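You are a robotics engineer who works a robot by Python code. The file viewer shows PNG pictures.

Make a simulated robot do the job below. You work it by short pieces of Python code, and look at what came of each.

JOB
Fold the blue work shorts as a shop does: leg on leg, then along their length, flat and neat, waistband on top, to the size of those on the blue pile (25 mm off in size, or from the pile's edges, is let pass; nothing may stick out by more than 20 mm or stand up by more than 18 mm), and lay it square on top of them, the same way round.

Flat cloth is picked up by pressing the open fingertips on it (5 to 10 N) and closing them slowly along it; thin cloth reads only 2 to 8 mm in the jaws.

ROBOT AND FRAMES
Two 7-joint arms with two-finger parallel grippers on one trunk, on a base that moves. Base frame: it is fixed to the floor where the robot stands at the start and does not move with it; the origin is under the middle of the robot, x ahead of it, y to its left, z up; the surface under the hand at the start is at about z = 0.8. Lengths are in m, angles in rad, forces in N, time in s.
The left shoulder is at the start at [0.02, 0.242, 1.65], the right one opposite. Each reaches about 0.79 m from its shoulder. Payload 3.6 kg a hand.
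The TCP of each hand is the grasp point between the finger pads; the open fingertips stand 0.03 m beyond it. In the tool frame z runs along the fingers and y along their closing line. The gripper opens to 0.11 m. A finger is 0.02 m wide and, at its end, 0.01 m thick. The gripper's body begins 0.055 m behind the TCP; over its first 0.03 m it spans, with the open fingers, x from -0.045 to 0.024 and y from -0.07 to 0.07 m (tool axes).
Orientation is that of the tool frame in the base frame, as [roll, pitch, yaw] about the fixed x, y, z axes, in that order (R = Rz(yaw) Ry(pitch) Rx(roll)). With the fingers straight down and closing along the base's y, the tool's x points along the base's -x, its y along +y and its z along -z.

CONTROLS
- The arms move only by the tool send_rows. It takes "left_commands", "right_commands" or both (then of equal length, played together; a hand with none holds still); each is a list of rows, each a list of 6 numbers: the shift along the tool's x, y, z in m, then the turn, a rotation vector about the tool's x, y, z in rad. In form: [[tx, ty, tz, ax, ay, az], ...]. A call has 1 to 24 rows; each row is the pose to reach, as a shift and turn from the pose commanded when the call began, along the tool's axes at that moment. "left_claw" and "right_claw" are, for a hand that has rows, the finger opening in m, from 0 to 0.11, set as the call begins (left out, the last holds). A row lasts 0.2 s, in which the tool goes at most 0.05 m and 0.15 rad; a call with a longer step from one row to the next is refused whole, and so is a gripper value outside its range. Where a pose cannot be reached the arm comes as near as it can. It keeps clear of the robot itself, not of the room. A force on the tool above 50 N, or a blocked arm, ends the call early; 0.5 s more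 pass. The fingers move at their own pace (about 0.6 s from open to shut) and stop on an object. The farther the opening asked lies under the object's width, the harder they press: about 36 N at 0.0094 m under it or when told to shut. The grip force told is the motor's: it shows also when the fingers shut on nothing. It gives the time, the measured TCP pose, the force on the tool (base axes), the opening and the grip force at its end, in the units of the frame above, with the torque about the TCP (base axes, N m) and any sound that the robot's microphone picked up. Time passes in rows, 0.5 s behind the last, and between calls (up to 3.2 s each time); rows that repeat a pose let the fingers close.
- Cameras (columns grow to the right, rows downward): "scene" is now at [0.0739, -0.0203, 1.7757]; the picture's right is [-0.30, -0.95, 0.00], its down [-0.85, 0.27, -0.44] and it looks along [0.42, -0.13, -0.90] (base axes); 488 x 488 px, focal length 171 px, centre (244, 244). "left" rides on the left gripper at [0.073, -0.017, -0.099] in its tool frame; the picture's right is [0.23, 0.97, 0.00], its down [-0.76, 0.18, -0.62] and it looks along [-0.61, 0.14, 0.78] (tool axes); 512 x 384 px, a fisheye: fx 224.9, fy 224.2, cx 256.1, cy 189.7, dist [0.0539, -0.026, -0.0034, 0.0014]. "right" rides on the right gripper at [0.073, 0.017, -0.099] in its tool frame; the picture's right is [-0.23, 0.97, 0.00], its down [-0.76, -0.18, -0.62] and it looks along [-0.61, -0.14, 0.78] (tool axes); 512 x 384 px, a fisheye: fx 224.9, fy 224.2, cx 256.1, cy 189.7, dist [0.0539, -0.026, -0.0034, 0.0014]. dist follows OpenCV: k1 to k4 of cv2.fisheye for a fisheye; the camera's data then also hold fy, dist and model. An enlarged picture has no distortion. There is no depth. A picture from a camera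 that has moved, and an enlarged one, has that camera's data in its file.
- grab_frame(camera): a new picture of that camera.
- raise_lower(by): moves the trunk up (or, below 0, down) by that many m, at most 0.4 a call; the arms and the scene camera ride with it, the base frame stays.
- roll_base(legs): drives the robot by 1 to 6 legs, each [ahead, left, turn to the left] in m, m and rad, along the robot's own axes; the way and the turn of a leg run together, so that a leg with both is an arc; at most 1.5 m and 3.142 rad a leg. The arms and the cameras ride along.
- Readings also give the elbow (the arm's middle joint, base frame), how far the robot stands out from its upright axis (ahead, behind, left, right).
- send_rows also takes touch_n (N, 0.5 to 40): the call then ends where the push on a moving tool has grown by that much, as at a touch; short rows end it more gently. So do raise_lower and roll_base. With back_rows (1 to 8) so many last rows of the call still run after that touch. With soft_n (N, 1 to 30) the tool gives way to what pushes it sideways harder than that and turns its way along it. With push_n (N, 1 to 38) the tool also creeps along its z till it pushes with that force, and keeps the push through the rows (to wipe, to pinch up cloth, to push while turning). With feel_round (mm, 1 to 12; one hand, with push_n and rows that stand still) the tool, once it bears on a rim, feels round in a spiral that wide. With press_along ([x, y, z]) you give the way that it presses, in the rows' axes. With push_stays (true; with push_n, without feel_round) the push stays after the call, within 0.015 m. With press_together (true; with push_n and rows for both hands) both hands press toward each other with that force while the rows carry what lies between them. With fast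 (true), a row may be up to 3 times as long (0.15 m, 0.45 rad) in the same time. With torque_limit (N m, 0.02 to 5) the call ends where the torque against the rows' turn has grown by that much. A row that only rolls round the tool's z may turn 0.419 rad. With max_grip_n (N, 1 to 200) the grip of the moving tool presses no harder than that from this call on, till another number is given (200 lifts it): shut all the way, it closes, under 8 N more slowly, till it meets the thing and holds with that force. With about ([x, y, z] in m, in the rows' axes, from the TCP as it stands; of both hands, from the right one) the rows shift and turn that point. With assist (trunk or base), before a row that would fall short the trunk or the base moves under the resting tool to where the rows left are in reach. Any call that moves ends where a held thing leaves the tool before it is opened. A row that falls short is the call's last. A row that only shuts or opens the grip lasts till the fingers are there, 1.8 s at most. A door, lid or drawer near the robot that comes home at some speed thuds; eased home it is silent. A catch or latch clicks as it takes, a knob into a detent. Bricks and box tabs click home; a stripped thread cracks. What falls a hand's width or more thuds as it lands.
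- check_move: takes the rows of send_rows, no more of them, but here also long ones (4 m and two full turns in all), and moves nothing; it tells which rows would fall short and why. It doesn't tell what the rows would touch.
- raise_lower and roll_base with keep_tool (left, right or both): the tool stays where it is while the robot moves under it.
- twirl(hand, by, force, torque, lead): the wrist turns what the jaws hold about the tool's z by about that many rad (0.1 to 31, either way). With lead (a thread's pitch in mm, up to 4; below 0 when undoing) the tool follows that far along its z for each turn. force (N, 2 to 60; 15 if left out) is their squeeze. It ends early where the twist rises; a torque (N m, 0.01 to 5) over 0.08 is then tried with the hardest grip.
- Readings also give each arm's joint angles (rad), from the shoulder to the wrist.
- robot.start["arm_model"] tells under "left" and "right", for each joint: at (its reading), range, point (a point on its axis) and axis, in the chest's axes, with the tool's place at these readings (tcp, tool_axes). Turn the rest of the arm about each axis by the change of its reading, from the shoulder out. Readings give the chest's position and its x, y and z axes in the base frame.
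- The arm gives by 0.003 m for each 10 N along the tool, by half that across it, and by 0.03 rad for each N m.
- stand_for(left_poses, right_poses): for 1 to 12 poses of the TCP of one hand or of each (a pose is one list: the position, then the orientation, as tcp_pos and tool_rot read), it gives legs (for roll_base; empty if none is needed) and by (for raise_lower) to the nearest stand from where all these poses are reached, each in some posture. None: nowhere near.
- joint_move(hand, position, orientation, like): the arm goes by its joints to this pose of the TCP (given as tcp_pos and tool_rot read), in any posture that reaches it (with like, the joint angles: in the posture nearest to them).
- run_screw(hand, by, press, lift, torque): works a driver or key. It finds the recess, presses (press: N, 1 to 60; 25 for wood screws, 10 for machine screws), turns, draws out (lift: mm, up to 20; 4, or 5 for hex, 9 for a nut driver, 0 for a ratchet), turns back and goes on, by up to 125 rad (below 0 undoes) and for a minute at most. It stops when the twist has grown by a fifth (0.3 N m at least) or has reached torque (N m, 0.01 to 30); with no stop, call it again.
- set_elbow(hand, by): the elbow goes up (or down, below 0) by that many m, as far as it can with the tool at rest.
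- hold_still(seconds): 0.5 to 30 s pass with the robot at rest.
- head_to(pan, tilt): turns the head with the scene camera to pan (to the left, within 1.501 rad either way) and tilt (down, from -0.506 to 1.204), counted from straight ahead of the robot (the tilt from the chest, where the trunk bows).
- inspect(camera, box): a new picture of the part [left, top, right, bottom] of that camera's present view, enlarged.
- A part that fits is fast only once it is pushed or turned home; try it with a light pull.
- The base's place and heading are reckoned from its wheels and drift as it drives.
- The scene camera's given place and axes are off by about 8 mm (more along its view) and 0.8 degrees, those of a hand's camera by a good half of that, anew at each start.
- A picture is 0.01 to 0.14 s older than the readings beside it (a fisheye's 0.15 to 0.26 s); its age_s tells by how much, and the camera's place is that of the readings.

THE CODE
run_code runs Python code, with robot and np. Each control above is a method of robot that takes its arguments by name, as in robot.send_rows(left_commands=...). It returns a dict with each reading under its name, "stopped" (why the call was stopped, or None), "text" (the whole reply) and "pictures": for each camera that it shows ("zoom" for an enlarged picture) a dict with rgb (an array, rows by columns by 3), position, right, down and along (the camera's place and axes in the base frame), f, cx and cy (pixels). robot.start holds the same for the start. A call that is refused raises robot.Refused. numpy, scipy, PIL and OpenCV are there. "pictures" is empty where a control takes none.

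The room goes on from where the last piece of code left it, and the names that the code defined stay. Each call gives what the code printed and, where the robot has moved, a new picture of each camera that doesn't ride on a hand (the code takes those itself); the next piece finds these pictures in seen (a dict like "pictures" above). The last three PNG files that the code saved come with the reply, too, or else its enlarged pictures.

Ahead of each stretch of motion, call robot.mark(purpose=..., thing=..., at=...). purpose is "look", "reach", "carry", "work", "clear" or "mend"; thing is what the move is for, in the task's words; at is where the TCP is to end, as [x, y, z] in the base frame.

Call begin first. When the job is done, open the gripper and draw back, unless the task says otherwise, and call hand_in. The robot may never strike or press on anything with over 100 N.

Request:
begin()

```text
The code runs in /workdir/runs/start0.
t: 0.0
left_tcp_pos: [0.2769, 0.0486, 1.0796]
left_tool_rot: [-3.14, -0.007, -3.137]
left_wrist_force: [0.0, 0.0, 0.0]
left_moment: [0.0, 0.0, 0.0]
left_finger_gap: 0.1099
left_grip_force: 0.1
left_joint angles: [0.003, -0.061, -0.581, 1.391, 0.485, -1.723, 1.121]
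left_elbow: [0.0448, 0.207, 1.3399]
right_tcp_pos: [0.3586, -0.285, 1.1698]
right_tool_rot: [3.138, 0.007, -3.136]
right_wrist_force: [0.0, 0.0, 0.0]
right_moment: [0.0, 0.0, 0.0]
right_finger_gap: 0.1099
right_grip_force: 0.0
right_joint angles: [0.063, 0.134, 0.005, 1.665, 0.876, -2.135, 0.74]
right_elbow: [0.0679, -0.2837, 1.3431]
trunk travel left (down, up): [-0.763, 0.0]
robot x, y, heading: [-0.001, -0.0028, 0.003]
stands out: [0.42, 0.27, 0.3, 0.36]
chest position: [0.0001, -0.0002, 1.6497]
chest axes: [[1.0, 0.0, 0.0008], [0.0, 1.0, 0.0001], [-0.0008, -0.0001, 1.0]]
head pan, tilt: [-0.305, 1.11]
at 0 s; pictures: scene
```

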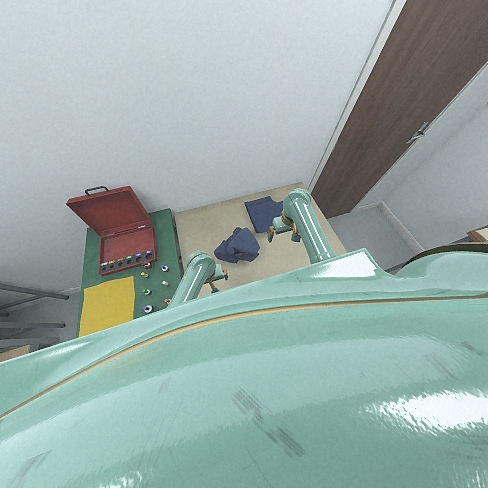

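```python
from PIL import Image
print(robot.start.keys())
print(robot.start['arm_model'])
r=robot.inspect(camera='scene',box=[160,160,340,340])
z=r['pictures']['zoom']; print({k:v for k,v in z.items() if k!='rgb'}, z['rgb'].shape)
Image.fromarray(z['rgb']).save('z.png')
for c in ['left','right']:
    r=robot.grab_frame(camera=c); p=r['pictures'][c]; print({k:v for k,v in p.items() if k!='rgb'})
    Image.fromarray(p['rgb']).resize((1024,768),Image.LANCZOS).save(c+'.png')
```

```text
dict_keys(['stopped', 'text', 't', 'left_tcp_pos', 'left_tool_rot', 'left_wrist_force', 'left_moment', 'left_finger_gap', 'left_grip_force', 'left_joint angles', 'left_elbow', 'right_tcp_pos', 'right_tool_rot', 'right_wrist_force', 'right_moment', 'right_finger_gap', 'right_grip_force', 'right_joint angles', 'right_elbow', 'trunk travel left (down, up)', 'robot x, y, heading', 'stands out', 'chest position', 'chest axes', 'head pan, tilt', 'pictures', 'arm_model'])
{'left': {'at': [0.00349, -0.06144, -0.58137, 1.3912, 0.4845, -1.72281, 1.12102], 'range': [[-1.15192, 2.96706], [-0.40143, 2.56563], [-2.56563, 2.56563], [0.03491, 2.51327], [-2.86234, 2.86234], [-2.86234, 2.86234], [-3.00197, 3.00197]], 'point': [[0.0196, 0.1738, 0.0002], [0.0196, 0.2419, 0.0002], [0.02, 0.2361, -0.0932], [0.0451, 0.2067, -0.3101], [0.1167, 0.1571, -0.352], [0.2778, 0.0493, -0.3799], [0.2774, 0.0492, -0.4349]], 'axis': [[0.0, -1.0, 0.0001], [1.0, 0.0, 0.0036], [-0.0036, 0.0614, 0.9981], [-0.5494, -0.8341, 0.0493], [-0.8228, 0.5503, 0.1421], [-0.7738, -0.379, 0.5076], [0.0084, 0.0024, 1.0]], 'slides': [False, False, False, False, False, False, False], 'tcp': [0.2762, 0.0488, -0.5699], 'tool_axes': [[-1.0, -0.0048, 0.0084], [-0.0048, 1.0, -0.0024], [-0.0084, -0.0024, -1.0]]}, 'right': {'at': [0.06213, 0.13509, 0.00541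, 1.66574, 0.87668, -2.13471, 0.74072], 'range': [[-1.15192, 2.96706], [-0.40143, 2.56563], [-2.56563, 2.56563], [0.03491, 2.51327], [-2.86234, 2.86234], [-2.86234, 2.86234], [-3.00197, 3.00197]], 'point': [[0.0196, -0.1735, 0.0003], [0.0196, -0.2416, 0.0003], [0.0254, -0.2542, -0.0923], [0.068, -0.2837, -0.3064], [0.1636, -0.287, -0.3205], [0.357, -0.2855, -0.2899], [0.3573, -0.2853, -0.3449]], 'axis': [[0.0, -1.0, 0.0001], [-0.9981, 0.0, -0.0624], [0.0618, -0.1347, -0.989], [-0.0138, -0.9909, 0.1341], [0.9876, 0.0075, 0.1565], [0.5902, -0.6347, -0.4987], [0.006, 0.0033, -1.0]], 'slides': [False, False, False, False, False, False, False], 'tcp': [0.3581, -0.2849, -0.4799], 'tool_axes': [[-1.0, -0.0045, -0.006], [-0.0045, 1.0, 0.0032], [0.006, 0.0033, -1.0]]}}
{'position': array([ 0.0739, -0.0203,  1.7757]), 'right': array([-0.3001, -0.9539,  0.    ]), 'down': array([-0.8545,  0.2688, -0.4446]), 'along': array([ 0.4241, -0.1334, -0.8958]), 'f': 463.6, 'cx': 227.7, 'cy': 227.7, 'age_s': 0.043} (488, 488, 3)
{'position': array([0.2045, 0.0307, 1.1794]), 'right': array([-2.310e-01,  9.729e-01, -2.000e-04]), 'down': array([0.7649, 0.1818, 0.6179]), 'along': array([ 0.6013,  0.1427, -0.7862]), 'f': 224.9, 'cx': 256.1, 'cy': 189.7, 'fy': 224.2, 'dist': array([ 0.0539, -0.026 , -0.0034,  0.0014]), 'model': 'fisheye', 'age_s': 0.213}
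{'position': array([ 0.285 , -0.2692,  1.2678]), 'right': array([0.2238, 0.9747, 0.0052]), 'down': array([ 0.7575, -0.1773,  0.6284]), 'along': array([ 0.6134, -0.1367, -0.7779]), 'f': 224.9, 'cx': 256.1, 'cy': 189.7, 'fy': 224.2, 'dist': array([ 0.0539, -0.026 , -0.0034,  0.0014]), 'model': 'fisheye', 'age_s': 0.175}
at 0 s; pictures: z.png, left.png, right.png
```

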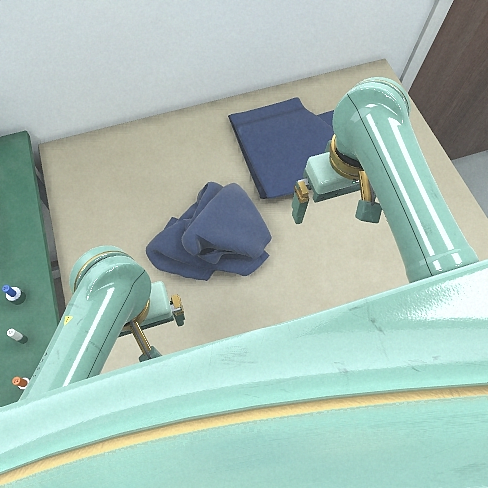

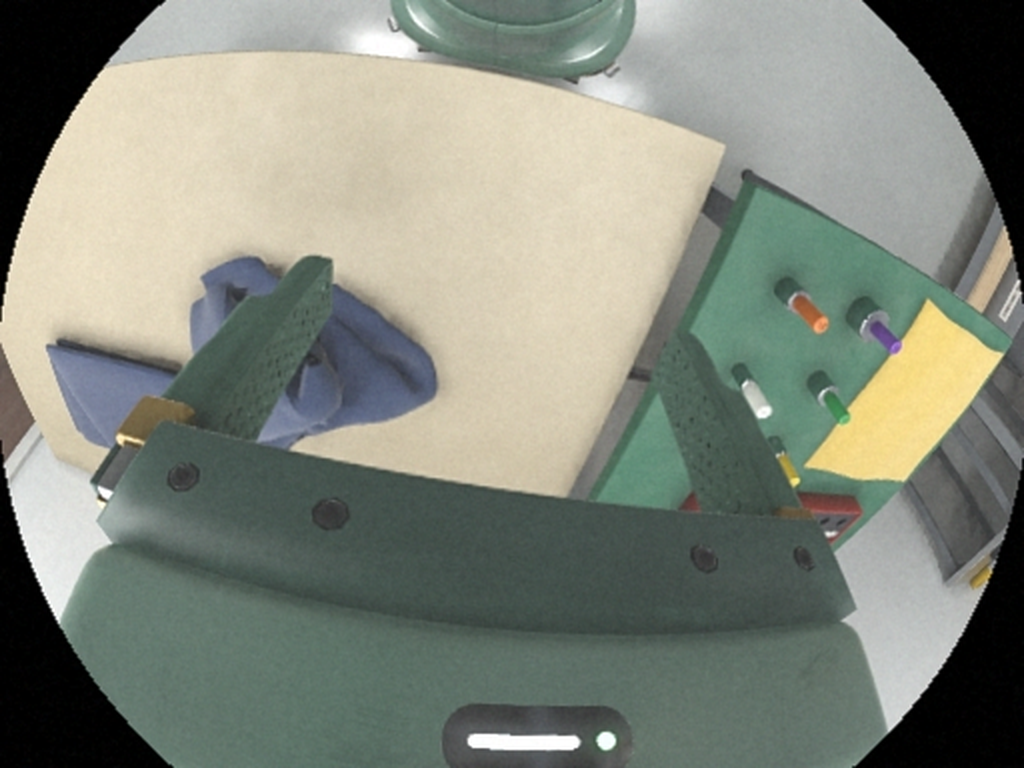

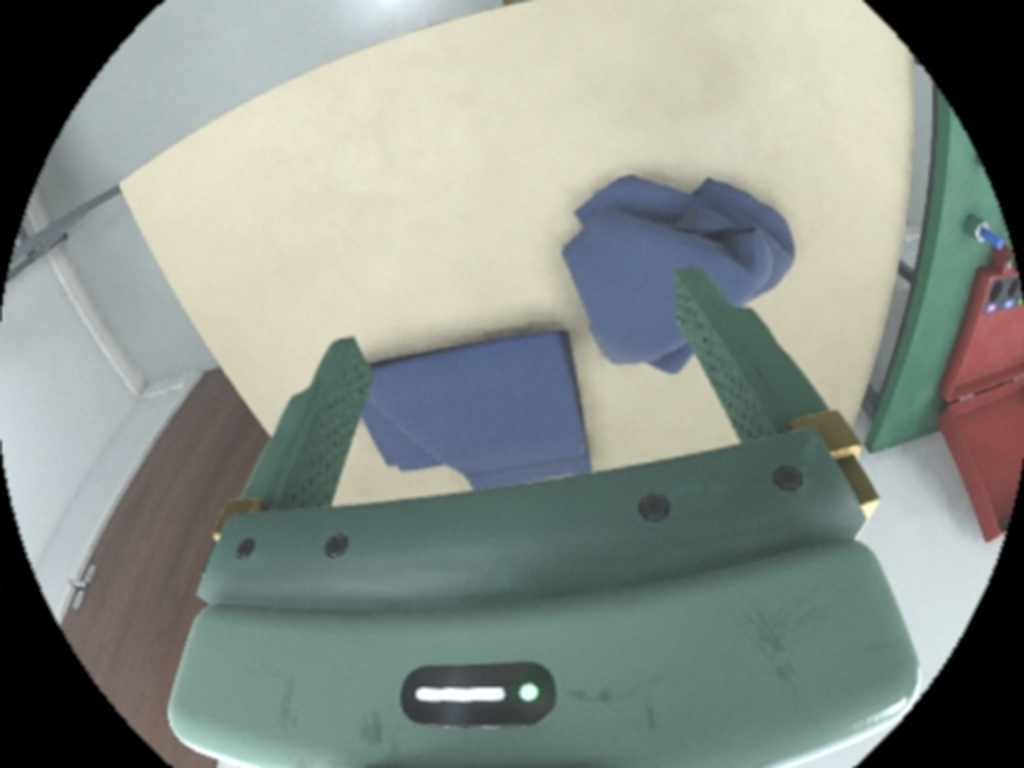

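```python
import cv2
from scipy.spatial.transform import Rotation as Rot
from PIL import ImageDraw
def proj(p,P):
    P=np.asarray(P,float); d=P-p['position']
    x=d@p['right']; y=d@p['down']; z=d@p['along']
    if p.get('model')=='fisheye':
        r=np.hypot(x,y); th=np.arctan2(r,z); k=p['dist']
        td=th*(1+k[0]*th**2+k[1]*th**4+k[2]*th**6+k[3]*th**8)
        s=td/np.maximum(r,1e-9)
        u=p['cx']+p['f']*x*s; v=p['cy']+p['fy']*y*s
        u=np.where(th>1.5,-1e4,u)
        return np.stack([u,v],-1)
    z=np.where(z<1e-3,1e-3,z)
    return np.stack([p['cx']+p['f']*x/z,p['cy']+p['f']*y/z],-1)
def ray(p,u,v):
    if p.get('model')=='fisheye':
        x=(u-p['cx'])/p['f']; y=(v-p['cy'])/p['fy']; td=np.hypot(x,y); k=p['dist']; th=td
        for i in range(30):
            th=td/(1+k[0]*th**2+k[1]*th**4+k[2]*th**6+k[3]*th**8)
        s=np.sin(th)/max(td,1e-9)
        d=x*s*p['right']+y*s*p['down']+np.cos(th)*p['along']
    else:
        d=(u-p['cx'])/p['f']*p['right']+(v-p['cy'])/p['f']*p['down']+p['along']
    return d/np.linalg.norm(d)
def onz(p,u,v,z=0.8):
    d=ray(p,u,v); return p['position']+d*(z-p['position'][2])/d[2]
def tri(obs):
    A=np.zeros((3,3)); b=np.zeros(3)
    for p,u,v in obs:
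        d=ray(p,u,v); M=np.eye(3)-np.outer(d,d); A+=M; b+=M@p['position']
    X=np.linalg.solve(A,b)
    return X,[round(float(np.linalg.norm(np.cross(X-p['position'],ray(p,u,v)))),4) for p,u,v in obs]
def ortho(p,xr=(0.1,0.85),yr=(-0.65,0.45),z=0.8,res=0.001,grid=0.05,name=None,gain=1.0,gamma=1.0):
    xs=np.arange(xr[1],xr[0],-res); ys=np.arange(yr[1],yr[0],-res)
    X,Y=np.meshgrid(xs,ys,indexing='ij')
    uv=proj(p,np.stack([X,Y,np.full_like(X,z)],-1)).astype(np.float32)
    im=cv2.remap(p['rgb'],uv[...,0]-0.5*HALF,uv[...,1]-0.5*HALF,cv2.INTER_CUBIC)
    if gain!=1 or gamma!=1: im=np.clip(255*(im/255.*gain)**gamma,0,255).astype(np.uint8)
    I=Image.fromarray(im)
    if grid:
        D=ImageDraw.Draw(I,'RGBA')
        for x in np.arange(np.ceil(xr[0]/grid)*grid,xr[1],grid):
            r=(xr[1]-x)/res; D.line([(0,r),(I.width,r)],fill=(255,0,0,50)); D.text((2,r),'%.2f'%x,fill=(255,0,0,255))
        for y in np.arange(np.ceil(yr[0]/grid)*grid,yr[1],grid):
            c=(yr[1]-y)/res; D.line([(c,0),(c,I.height)],fill=(255,0,0,50)); D.text((c,2),'%.2f'%y,fill=(255,0,0,255))
    if name: I.save(name)
    return I
HALF=0
def zoom(cam,box,name=None,size=976,gain=1.0):
    z=robot.inspect(camera=cam,box=[int(b) for b in box])['pictures']['zoom']
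    if name:
        a=np.clip(z['rgb']*gain,0,255).astype(np.uint8)
        I=Image.fromarray(a); I.resize((size,int(size*I.height/I.width)),Image.LANCZOS).save(name)
    return z
def grab(cam,name=None):
    p=robot.grab_frame(camera=cam)['pictures'][cam]
    if name: Image.fromarray(p['rgb']).resize((p['rgb'].shape[1]*2,p['rgb'].shape[0]*2),Image.LANCZOS).save(name)
    return p
S0=z; L0=grab('left'); R0=grab('right')
ortho(S0,name='o1.png')
Z1=zoom('scene',[205,205,285,285],'z1.png',gain=1.3)
Z2=zoom('scene',[230,175,310,255],'z2.png',gain=1.3)
```

```text
at 0 s; pictures: o1.png, z1.png, z2.png
```

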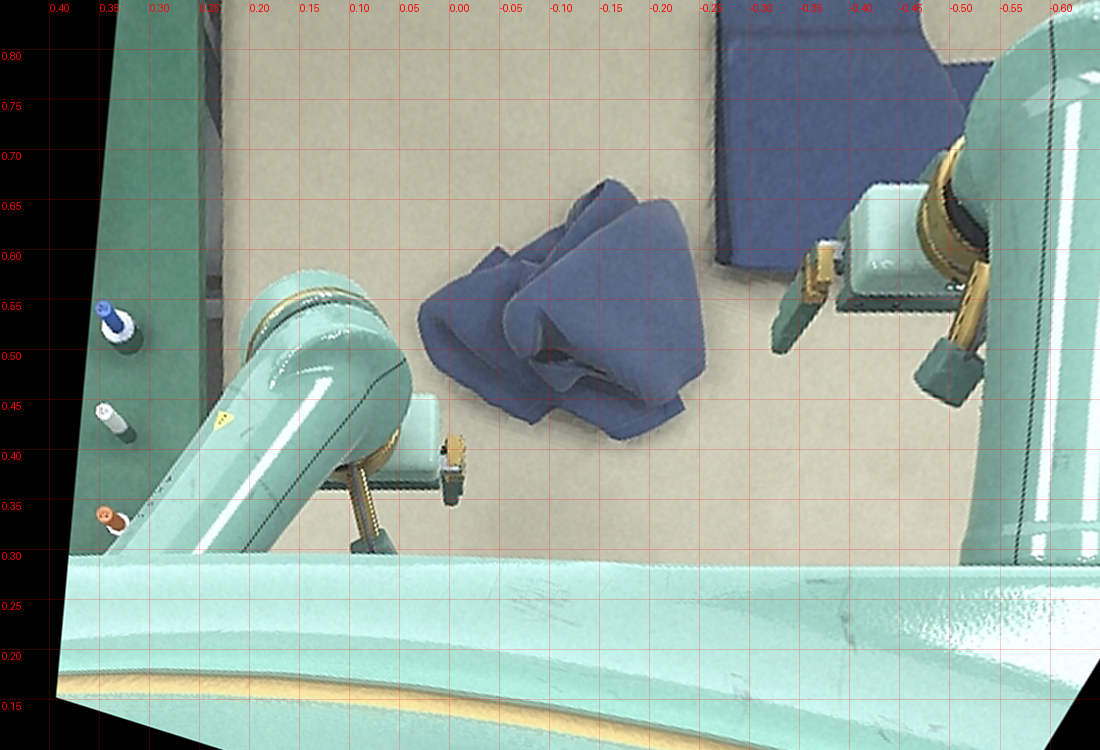

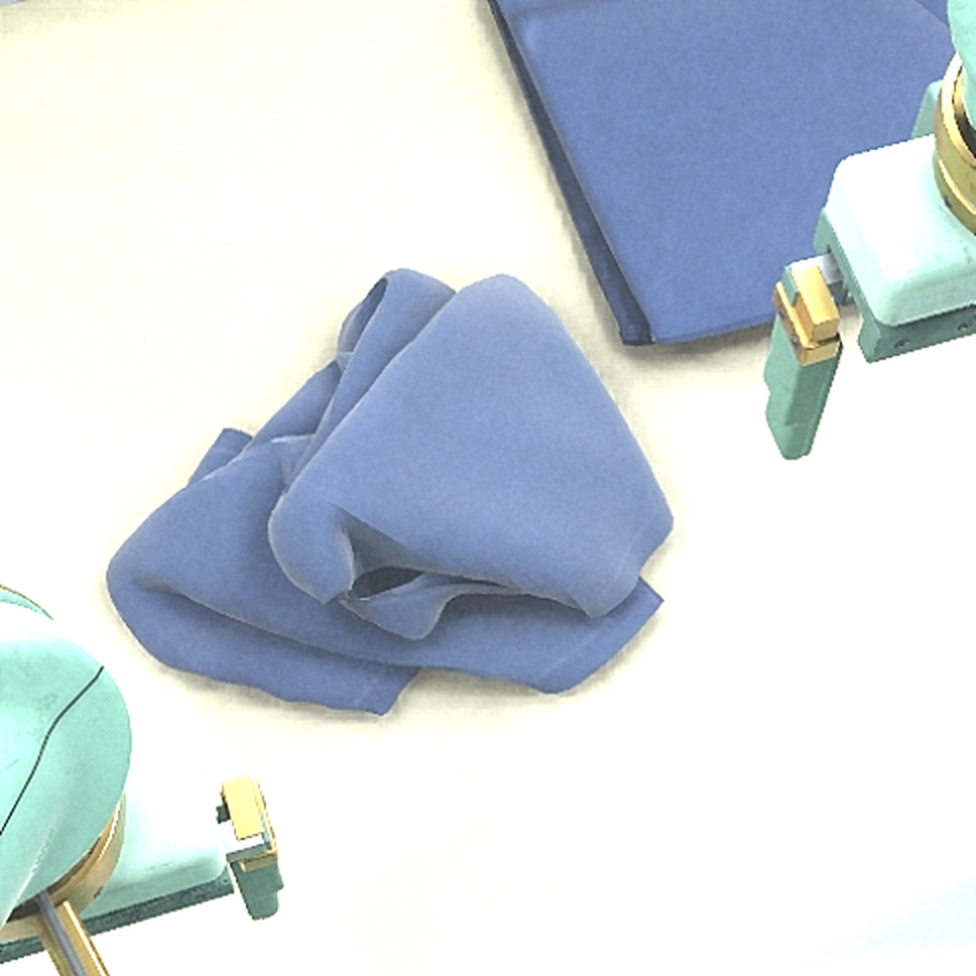

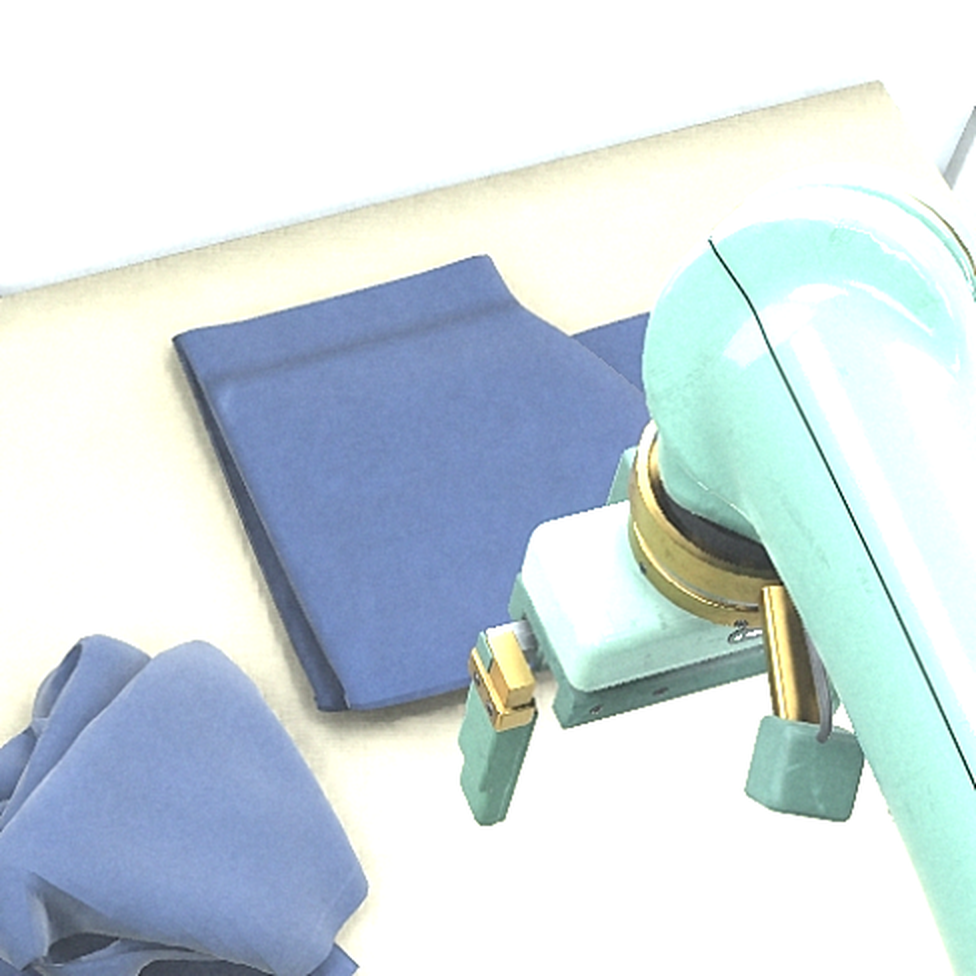

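```python
A=ortho(R0,xr=(0.0,1.05),yr=(-0.85,0.35),res=0.0015)
B=ortho(L0,xr=(0.0,1.05),yr=(-0.85,0.35),res=0.0015)
C=ortho(S0,xr=(0.0,1.05),yr=(-0.85,0.35),res=0.0015)
W=Image.new('RGB',(A.width*2,A.height*2)); W.paste(A,(0,0)); W.paste(B,(A.width,0)); W.paste(C,(0,A.height)); W.save('o1.png')
ZR=zoom('right',[270,70,410,200],'z1.png',gain=1.2)
ZL=zoom('left',[85,115,230,235],'z2.png',gain=1.2)
```

```text
at 0 s; pictures: o1.png, z1.png, z2.png
```

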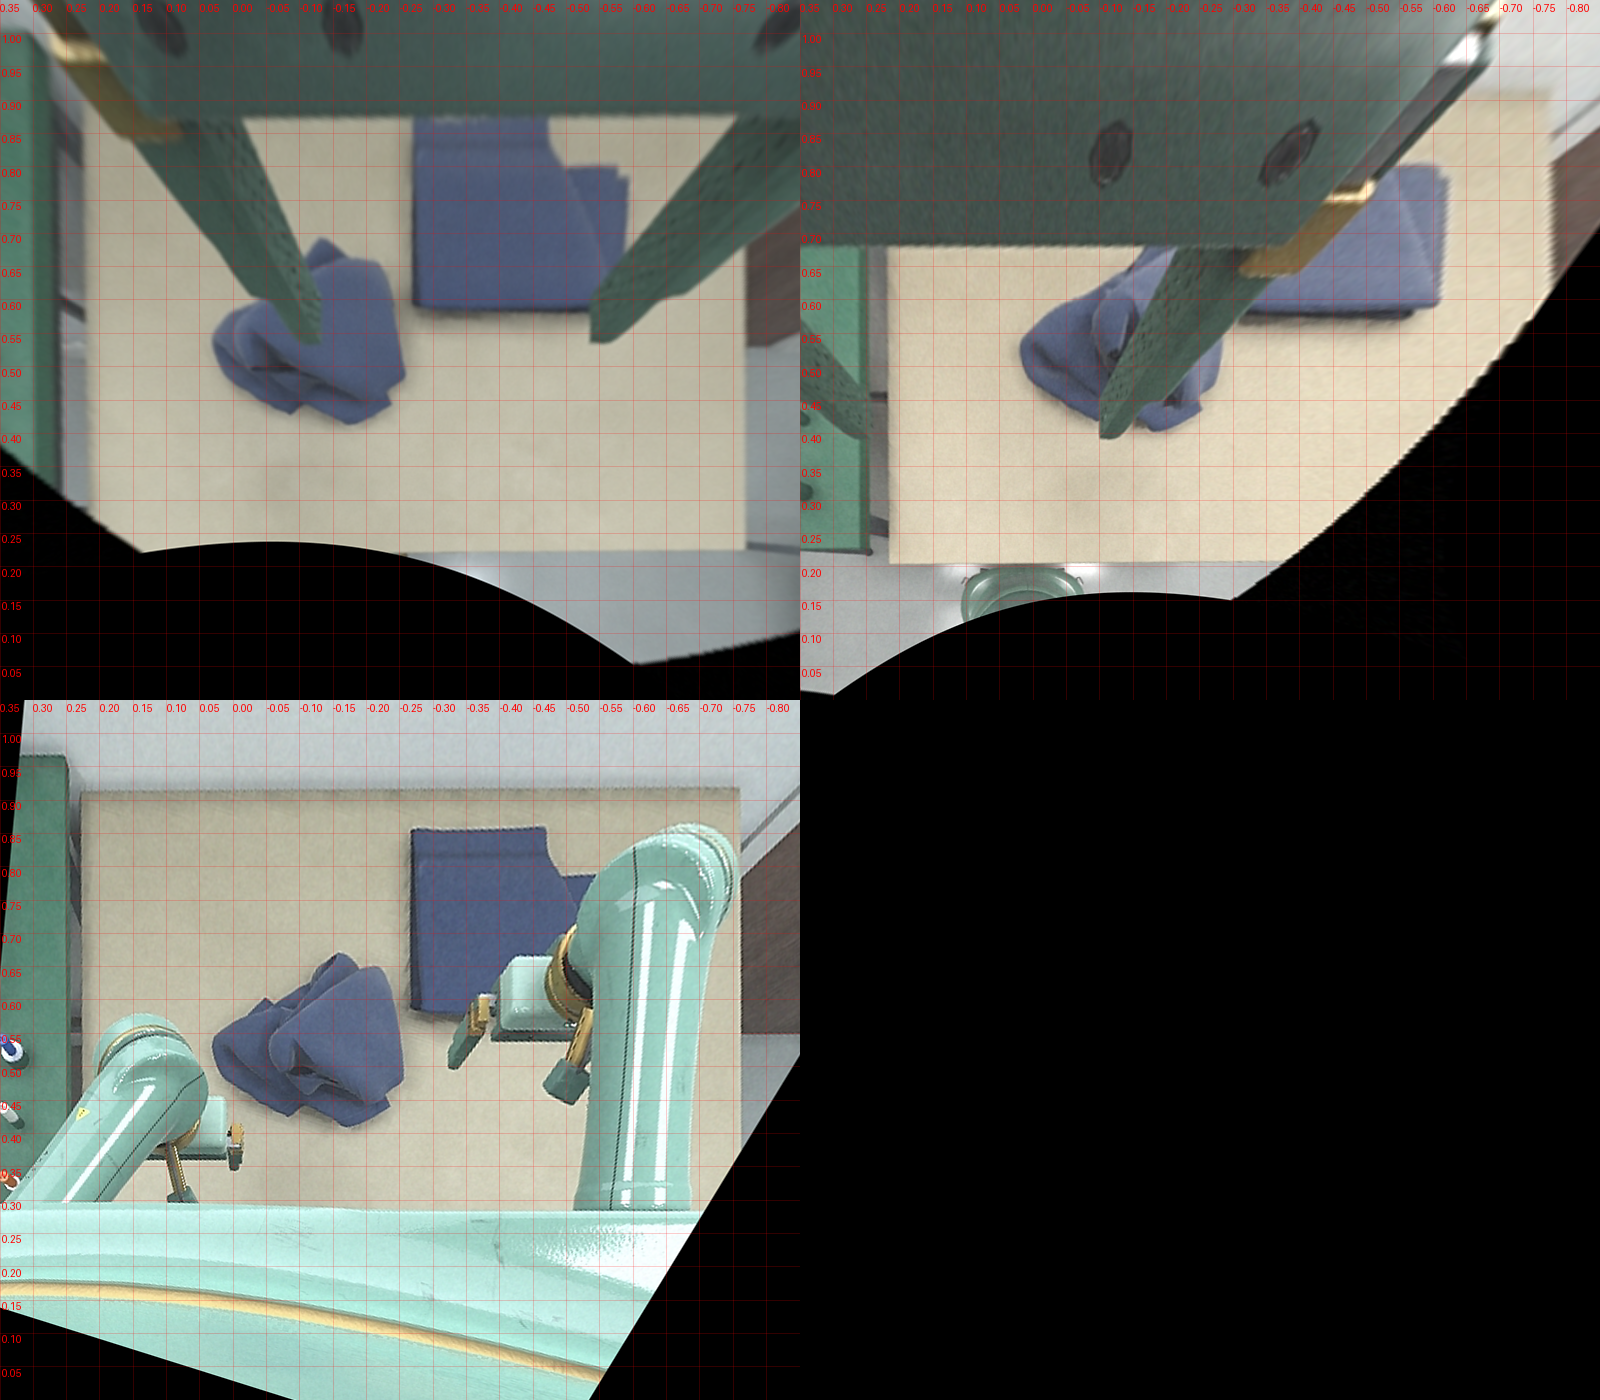

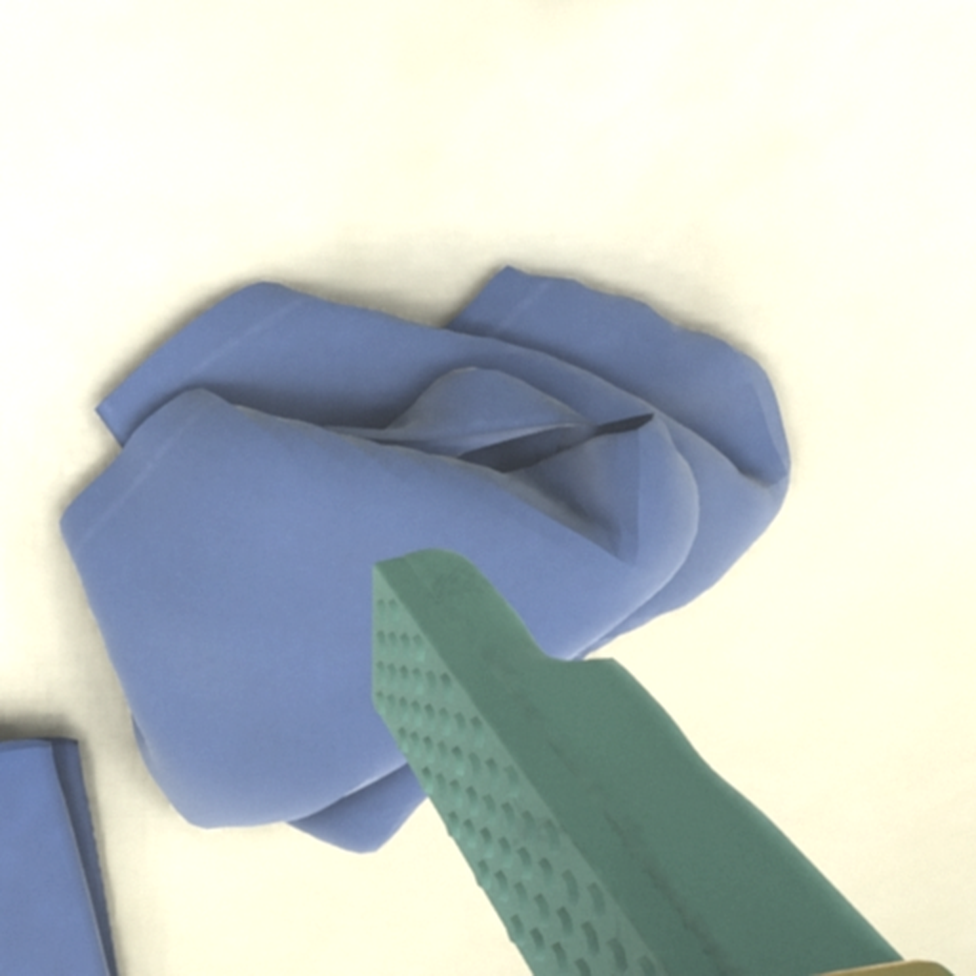

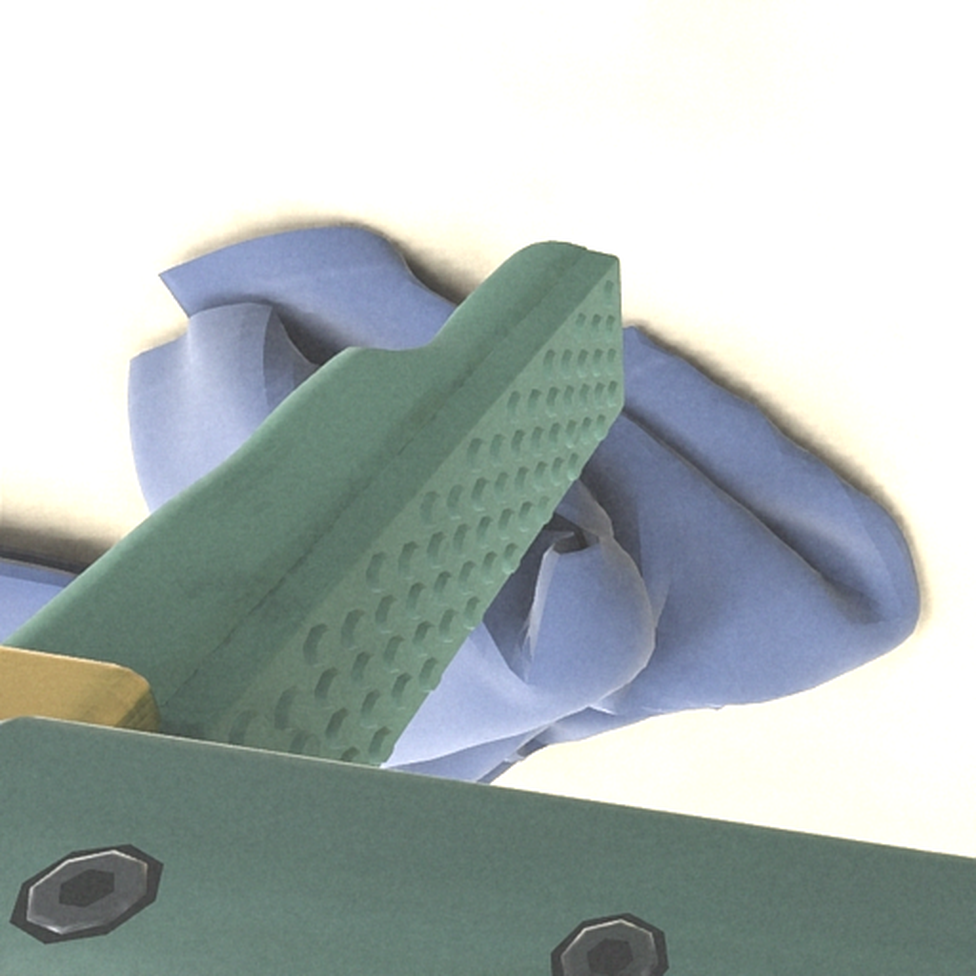

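```python
def enh(z,name,size=1100,lo=None,hi=None):
    a=z['rgb'].astype(np.float32)
    g=a.mean(2); m=(a[...,2]>a[...,0]+15)&(a[...,2]>a[...,1]+10)
    l,h=np.percentile(g[m],[1,99.7]) if m.sum()>100 else (0,255)
    if lo is not None: l=lo
    if hi is not None: h=hi
    a=cv2.GaussianBlur(a,(0,0),0.7)
    b=np.clip((a-l*0.8)/(h*1.25-l*0.8)*255,0,255).astype(np.uint8)
    I=Image.fromarray(b); I=I.resize((size,int(size*I.height/I.width)),Image.LANCZOS)
    if name: I.save(name)
    return I
def zavg(cam,box,n=4):
    zs=[zoom(cam,box) for i in range(n)]
    z=dict(zs[0]); z['rgb']=np.mean([q['rgb'].astype(np.float32) for q in zs],0).astype(np.uint8); return z
Z1=zavg('scene',[205,205,286,286]); print(Z1['rgb'].shape,Z1['f'])
zz=dict(Z1); zz['rgb']=Z1['rgb'][110:380,40:350]; enh(zz,'z1.png',1240)
ZRa=zavg('right',[320,80,405,165]); enh(ZRa,'z2.png'); print(ZRa['rgb'].shape,ZRa['f'])
ZP=zavg('right',[165,150,305,260]); enh(ZP,'z3.png')
```

```text
(488, 488, 3) 1030.2
(512, 512, 3) 941.1
at 0 s; pictures: z1.png, z2.png, z3.png
```

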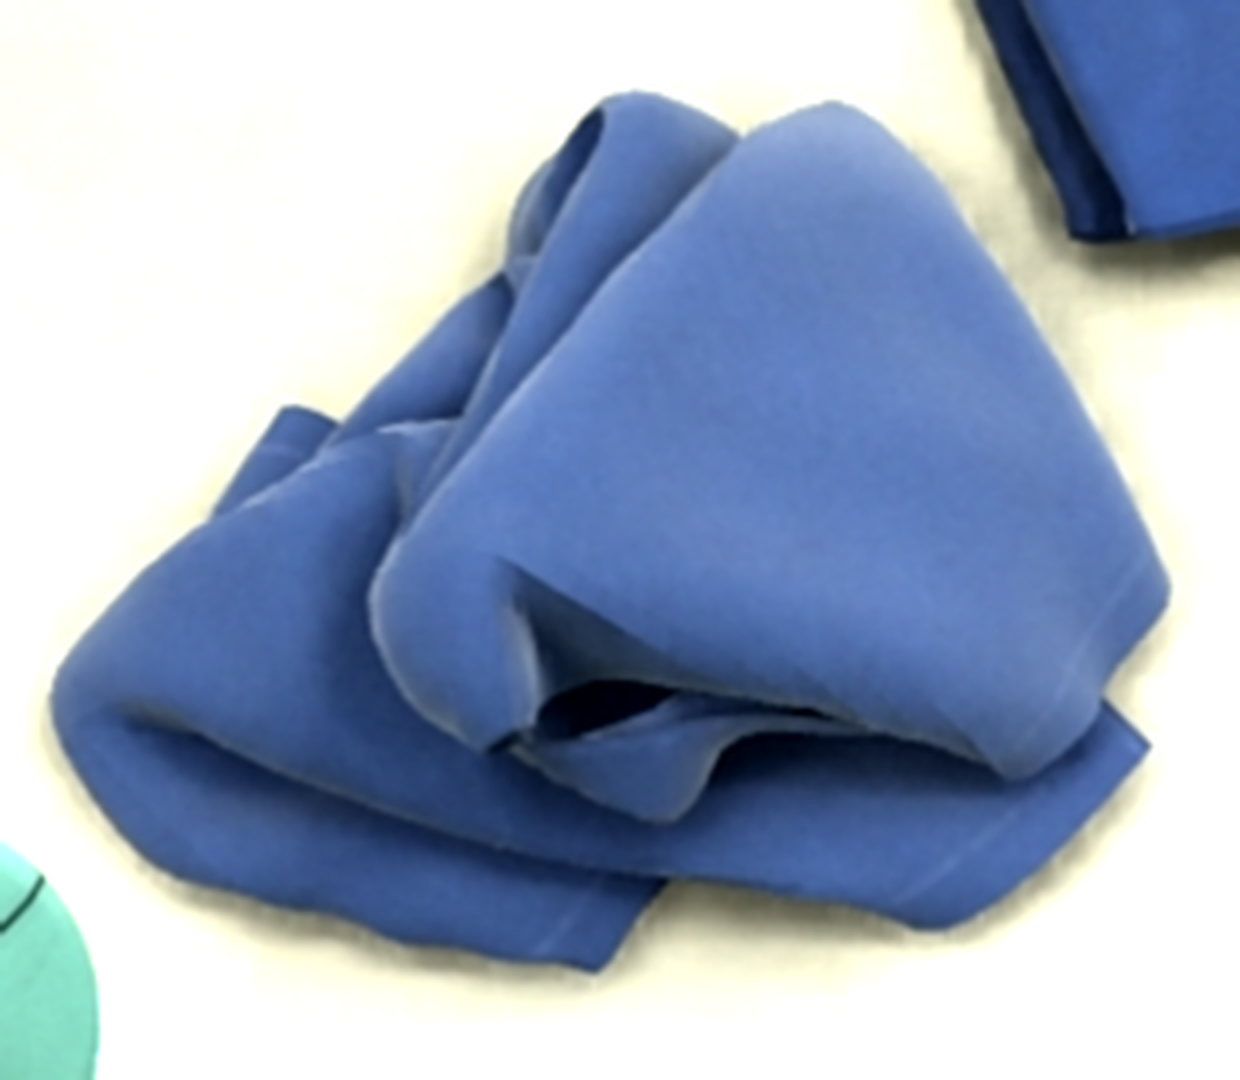

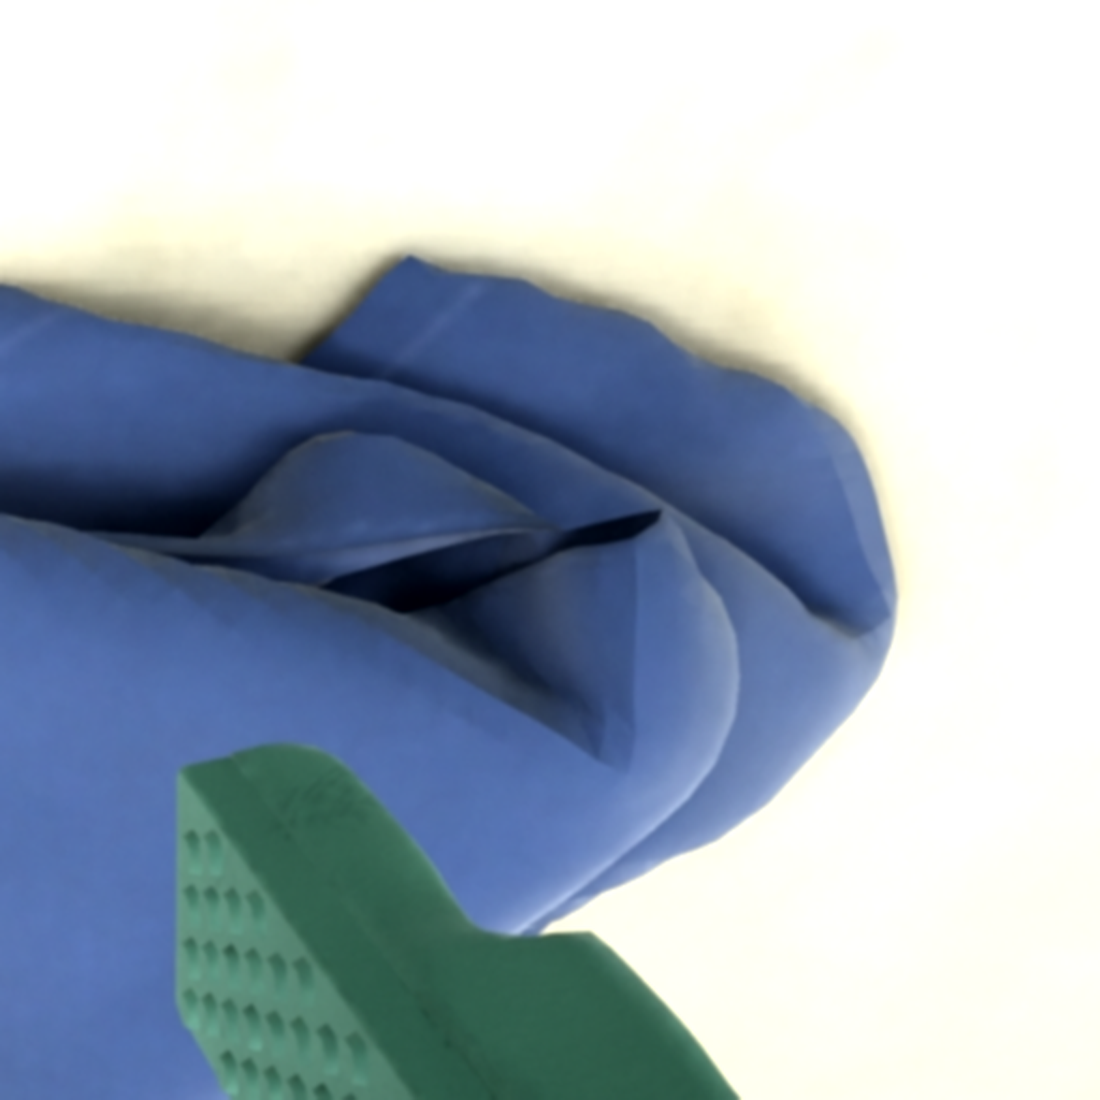

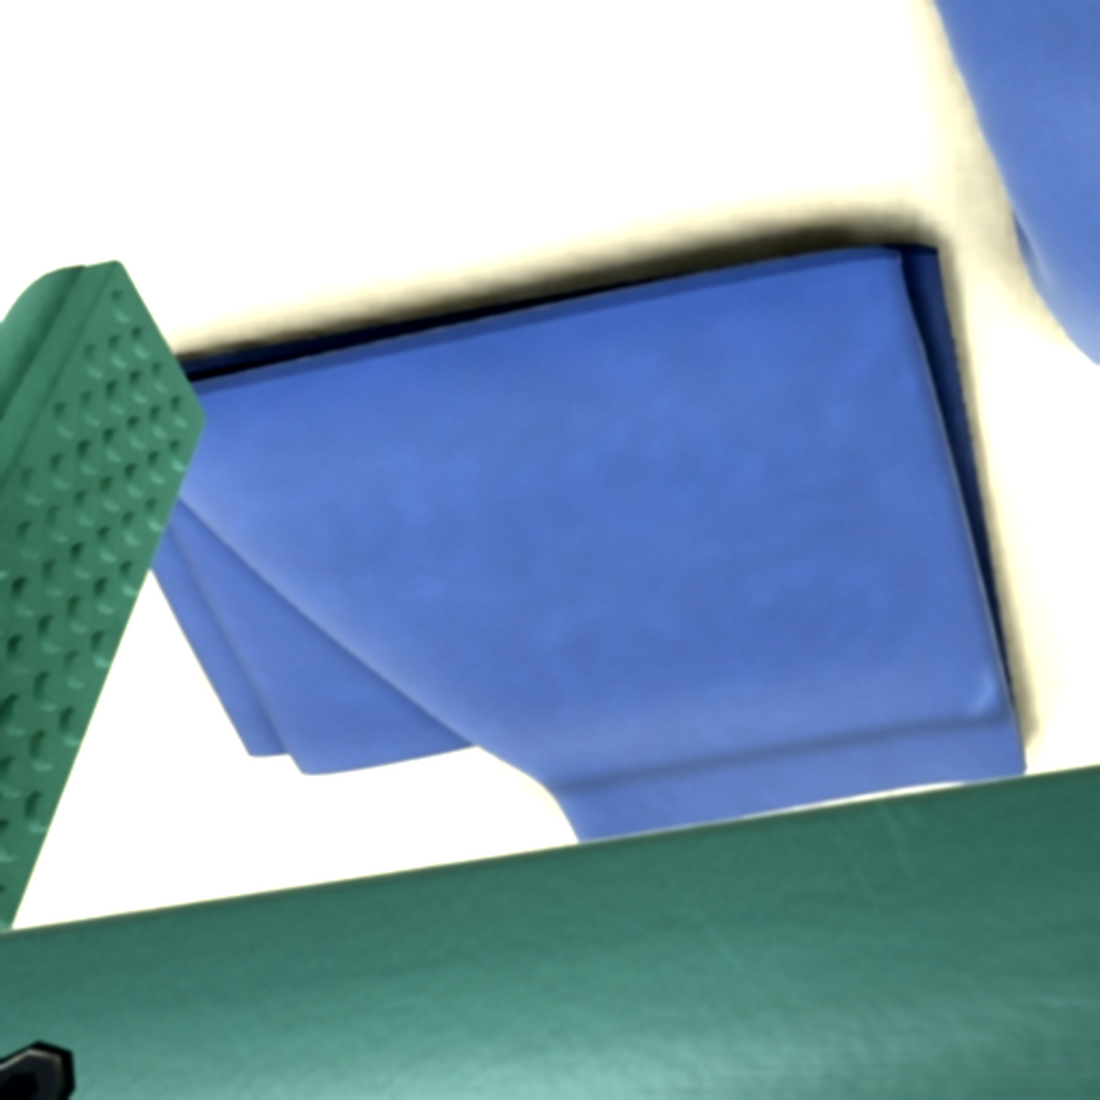

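```python
dn=[np.pi,0,np.pi]
print(robot.stand_for(left_poses=[[0.6,-0.05,0.83]+dn]))
print(robot.stand_for(left_poses=[[0.84,-0.3,0.87]+dn],right_poses=[[0.84,-0.45,0.87]+dn]))
print(robot.stand_for(left_poses=[[0.6,-0.3,0.87]+dn],right_poses=[[0.6,-0.55,0.87]+dn]))
print(robot.stand_for(left_poses=[[0.3,-0.0,0.83]+dn,[0.7,0.1,0.83]+dn],right_poses=[[0.3,-0.3,0.83]+dn]))
def sz(u,v): return (Z1,40+u/4,110+v/4)
def rz(u,v): return (ZRa,u*512/1100,v*512/1100)
def rz0(u,v): return (ZR,u*ZR['rgb'].shape[1]/976,v*ZR['rgb'].shape[1]/976)
def lz0(u,v): return (ZL,u*ZL['rgb'].shape[1]/976,v*ZL['rgb'].shape[1]/976)
print('a',tri([sz(598,972),rz(410,256)]))
print('b',tri([sz(1151,746),rz0(96,409),lz0(160,273)]))
print('c',tri([sz(1170,592),rz0(61,522),lz0(130,357)]))
print('slit',tri([sz(487,750),rz(660,513)]))
print('d',onz(*sz(285,407),0.805))
print('top',tri([sz(830,100),rz0(205,828)]),tri([sz(630,92),rz0(372,852)]))
```

```text
{'stopped': None, 'text': 'legs: [[0.075, -0.15, 0.0]]\nby: -0.5', 'legs': [[0.075, -0.15, 0.0]], 'by': -0.5, 'pictures': {}}
{'stopped': None, 'text': 'legs: None\nby: None', 'legs': None, 'by': None, 'pictures': {}}
{'stopped': None, 'text': 'legs: [[0.075, -0.375, 0.0]]\nby: -0.5', 'legs': [[0.075, -0.375, 0.0]], 'by': -0.5, 'pictures': {}}
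{'stopped': None, 'text': 'legs: [[0.075, -0.075, 0.0], [0.0, 0.0, -0.524]]\nby: -0.4', 'legs': [[0.075, -0.075, 0.0], [0.0, 0.0, -0.524]], 'by': -0.4, 'pictures': {}}
a (array([ 0.42731788, -0.0826024 ,  0.79732675]), [0.0025, 0.0025])
b (array([ 0.43356459, -0.23649289,  0.81634154]), [0.0047, 0.0065, 0.0078])
c (array([ 0.47295473, -0.25634436,  0.81480126]), [0.005, 0.0082, 0.0098])
slit (array([ 0.45657514, -0.06803395,  0.88452482]), [0.0024, 0.0024])
d [ 0.59930512 -0.04756757  0.805     ]
top (array([ 0.63778714, -0.2126359 ,  0.82596919]), [0.0031, 0.0031]) (array([ 0.6214765 , -0.15300076,  0.88240328]), [0.0025, 0.0025])
at 0 s; pictures: scene
```

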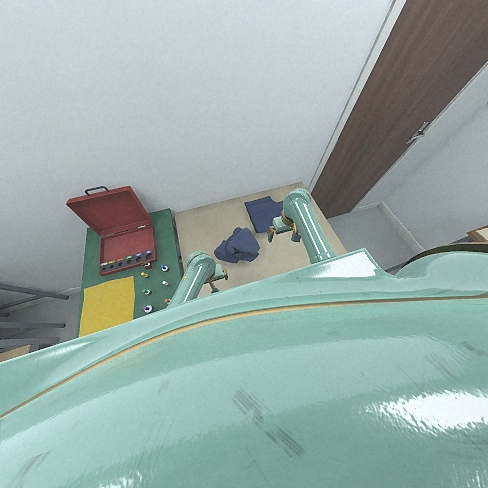

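```python
from scipy.optimize import least_squares
from scipy.spatial.transform import Slerp
AM=robot.start['arm_model']
def fk(h,q,chest):
    m=AM[h]; R=np.eye(3); t=np.zeros(3); pts=[]
    for i in range(7):
        a=np.array(m['axis'][i]); a/=np.linalg.norm(a); p=np.array(m['point'][i])
        pts.append(R@p+t+chest)
        Ri=Rot.from_rotvec(a*(q[i]-m['at'][i])).as_matrix()
        t=R@(p-Ri@p)+t; R=R@Ri
    return R@np.array(m['tcp'])+t+chest, R@np.array(m['tool_axes']).T, pts
for h in ['left','right']:
    print(fk(h,AM[h]['at'],np.array(robot.start['chest position']))[1].round(3), Rot.from_euler('xyz',robot.start[h+'_tool_rot']).as_matrix().round(3))
def ik(h,P,R,chest,q0=None,n=1):
    m=AM[h]; lo,hi=np.array(m['range']).T; q0=np.array(m['at'] if q0 is None else q0); best=None
    for k in range(n):
        qs=np.clip(q0 if k==0 else q0+np.random.randn(7)*0.7,lo+0.05,hi-0.05)
        def f(q):
            p,r,_=fk(h,q,chest)
            return np.r_[p-P,0.2*Rot.from_matrix(r@R.T).as_rotvec(),0.001*(q-q0)]
        s=least_squares(f,qs,bounds=(lo+0.03,hi-0.03),max_nfev=60)
        e=np.linalg.norm(s.fun[:6])
        if best is None or e<best[0]-1e-4: best=(e,s.x)
        if e<0.001: break
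    return best
def TR(zdir,ydir):
    z=np.array(zdir,float); z/=np.linalg.norm(z); y=np.array(ydir,float); y-=z*(y@z); y/=np.linalg.norm(y)
    return np.stack([np.cross(y,z),y,z],1)
def D(yaw=0,tilt=0,az=0):
    # fingers down, closing line turned by yaw (deg) from base y, fingers leaning by tilt toward azimuth az
    R=Rot.from_euler('z',yaw,degrees=True).as_matrix()@np.diag([-1.,1,-1])
    a=np.radians(az); ax=np.array([np.sin(a),-np.cos(a),0])
    return Rot.from_rotvec(ax*np.radians(tilt)).as_matrix()@R
print(D(0,30,0).round(2))
for zc in [1.35,1.25,1.15]:
    ch=np.array([0.06,0,zc]); out=[]
    for x in [0.25,0.3,0.4,0.5,0.55,0.6,0.65,0.7]:
        out.append([round(ik('left',np.array([x,0.15,z]),D(),ch,n=3)[0],3) for z in [0.83,1.0]])
    print(zc,out)
```

```text
[[-1.    -0.005 -0.008]
 [-0.005  1.    -0.002]
 [ 0.008 -0.002 -1.   ]] [[-1.    -0.005 -0.007]
 [-0.005  1.    -0.002]
 [ 0.007 -0.002 -1.   ]]
[[-1.    -0.004  0.006]
 [-0.004  1.     0.003]
 [-0.006  0.003 -1.   ]] [[-1.    -0.006  0.007]
 [-0.006  1.     0.004]
 [-0.007  0.004 -1.   ]]
[[-0.87  0.    0.5 ]
 [ 0.    1.    0.  ]
 [-0.5   0.   -0.87]]
1.35 [[np.float64(0.0), np.float64(0.0)], [np.float64(0.0), np.float64(0.0)], [np.float64(0.0), np.float64(0.0)], [np.float64(0.0), np.float64(0.0)], [np.float64(0.0), np.float64(0.0)], [np.float64(0.016), np.float64(0.0)], [np.float64(0.049), np.float64(0.0)], [np.float64(0.084), np.float64(0.033)]]
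1.25 [[np.float64(0.0), np.float64(0.035)], [np.float64(0.0), np.float64(0.07)], [np.float64(0.0), np.float64(0.068)], [np.float64(0.0), np.float64(0.047)], [np.float64(0.0), np.float64(0.0)], [np.float64(0.0), np.float64(0.0)], [np.float64(0.014), np.float64(0.0)], [np.float64(0.05), np.float64(0.02)]]
1.15 [[np.float64(0.013), np.float64(0.039)], [np.float64(0.026), np.float64(0.006)], [np.float64(0.0), np.float64(0.0)], [np.float64(0.0), np.float64(0.1)], [np.float64(0.0), np.float64(0.0)], [np.float64(0.0), np.float64(0.0)], [np.float64(0.0), np.float64(0.0)], [np.float64(0.028), np.float64(0.019)]]
at 0 s; pictures: none, as the robot has not moved
```

```python
import time
_M={}
for h in AM:
    m=AM[h]; ax=np.array(m['axis']); ax/=np.linalg.norm(ax,axis=1)[:,None]
    K=np.array([[[0,-a[2],a[1]],[a[2],0,-a[0]],[-a[1],a[0],0]] for a in ax])
    _M[h]=(ax,np.array(m['point']),K,K@K,np.array(m['at']),np.array(m['tcp']),Rot.from_matrix(np.array(m['tool_axes']).T).as_matrix(),np.array(m['range']))
def fkj(h,q):
    ax,pt,K,K2,at,tcp,TA,rg=_M[h]; R=np.eye(3); t=np.zeros(3); A=[];Pp=[]
    for i in range(7):
        A.append(R@ax[i]); Pp.append(R@pt[i]+t); d=q[i]-at[i]
        Ri=np.eye(3)+np.sin(d)*K[i]+(1-np.cos(d))*K2[i]
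        t=R@(pt[i]-Ri@pt[i])+t; R=R@Ri
    p=R@tcp+t; A=np.array(A); Pp=np.array(Pp)
    return p,R@TA,np.vstack([np.cross(A,p-Pp).T,0.2*A.T]),Pp
def ik(h,P,R,chest,q0=None,n=8,hd=0):
    rg=_M[h][7]; q0=_M[h][4] if q0 is None else np.array(q0); best=(9,None)
    Rh=Rot.from_euler('z',-hd).as_matrix(); P=Rh@(np.array(P)-chest); R=Rh@R
    for k in range(n):
        q=q0.copy() if k==0 else rg[:,0]+np.random.rand(7)*(rg[:,1]-rg[:,0])
        for it in range(60):
            p,r,J,_=fkj(h,q); e=np.r_[P-p,0.2*cv2.Rodrigues(R@r.T)[0].ravel()]
            en=np.linalg.norm(e)
            if en<5e-4: break
            dq=J.T@np.linalg.solve(J@J.T+(1e-4+0.02*en)*np.eye(6),e)
            q=np.clip(q+dq*min(1,0.5/np.abs(dq).max()),rg[:,0]+0.04,rg[:,1]-0.04)
        if en<best[0]: best=(float(en),q)
        if en<1e-3: break
    return best
t0=time.time()
for zc in [1.4,1.3,1.2]:
    ch=np.array([0.05,0,zc]); print(zc)
    for z in [0.83,0.95,1.1]:
        print('  ',z,[round(ik('left',np.array([x,0.12,z]),D(),ch)[0],3) for x in [0.25,0.3,0.4,0.5,0.55,0.6,0.65,0.7]])
print(time.time()-t0)
ST=dict(robot.start)
CMD={h:(np.array(ST[h+'_tcp_pos']),Rot.from_euler('xyz',ST[h+'_tool_rot']).as_matrix()) for h in ['left','right']}
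def upd(r):
    for k,v in r.items():
        if k not in('pictures',): ST[k]=v
    return r
def pose(h): return np.array(ST[h+'_tcp_pos']),Rot.from_euler('xyz',ST[h+'_tool_rot']).as_matrix()
def show(r=None):
    if r is not None: print('stopped:',r.get('stopped'))
    for h in ['left','right']:
        p,R=pose(h); print(h,p.round(4),'z',R[:,2].round(2),'y',R[:,1].round(2),'F',ST[h+'_wrist_force'],'gap',ST[h+'_finger_gap'],'grip',ST[h+'_grip_force'],'q',np.round(ST[h+'_joint angles'],2),'el',np.round(ST[h+'_elbow'],2))
    print('t',ST['t'],'base',ST['robot x, y, heading'],'chest',ST['chest position'],ST['chest axes'][0])
show()
```

```text
1.4
   0.83 [0.0, 0.0, 0.0, 0.0, 0.02, 0.049, 0.083, 0.119]
   0.95 [0.0, 0.0, 0.0, 0.0, 0.0, 0.0, 0.035, 0.07]
   1.1 [0.01, 0.094, 0.0, 0.056, 0.0, 0.0, 0.0, 0.036]
1.3
   0.83 [0.0, 0.0, 0.0, 0.0, 0.0, 0.007, 0.041, 0.077]
   0.95 [0.002, 0.0, 0.0, 0.0, 0.0, 0.0, 0.009, 0.044]
   1.1 [0.082, 0.0, 0.0, 0.0, 0.0, 0.0, 0.0, 0.029]
1.2
   0.83 [0.0, 0.0, 0.0, 0.0, 0.0, 0.0, 0.013, 0.048]
   0.95 [0.03, 0.0, 0.0, 0.0, 0.0, 0.0, 0.0, 0.032]
   1.1 [0.018, 0.0, 0.0, 0.0, 0.0, 0.0, 0.0, 0.034]
1.927762508392334
left [0.2769 0.0486 1.0796] z [-0.01 -0.   -1.  ] y [-0.  1. -0.] F [0.0, 0.0, 0.0] gap 0.1099 grip 0.1 q [ 0.   -0.06 -0.58  1.39  0.48 -1.72  1.12] el [0.04 0.21 1.34]
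right [ 0.3586 -0.285   1.1698] z [ 0.01  0.   -1.  ] y [-0.01  1.    0.  ] F [0.0, 0.0, 0.0] gap 0.1099 grip 0.0 q [ 0.06  0.13  0.    1.66  0.88 -2.13  0.74] el [ 0.07 -0.28  1.34]
t 0.0 base [-0.001, -0.0028, 0.003] chest [0.0001, -0.0002, 1.6497] [1.0, 0.0, 0.0008]
at 0 s; pictures: none, as the robot has not moved
```

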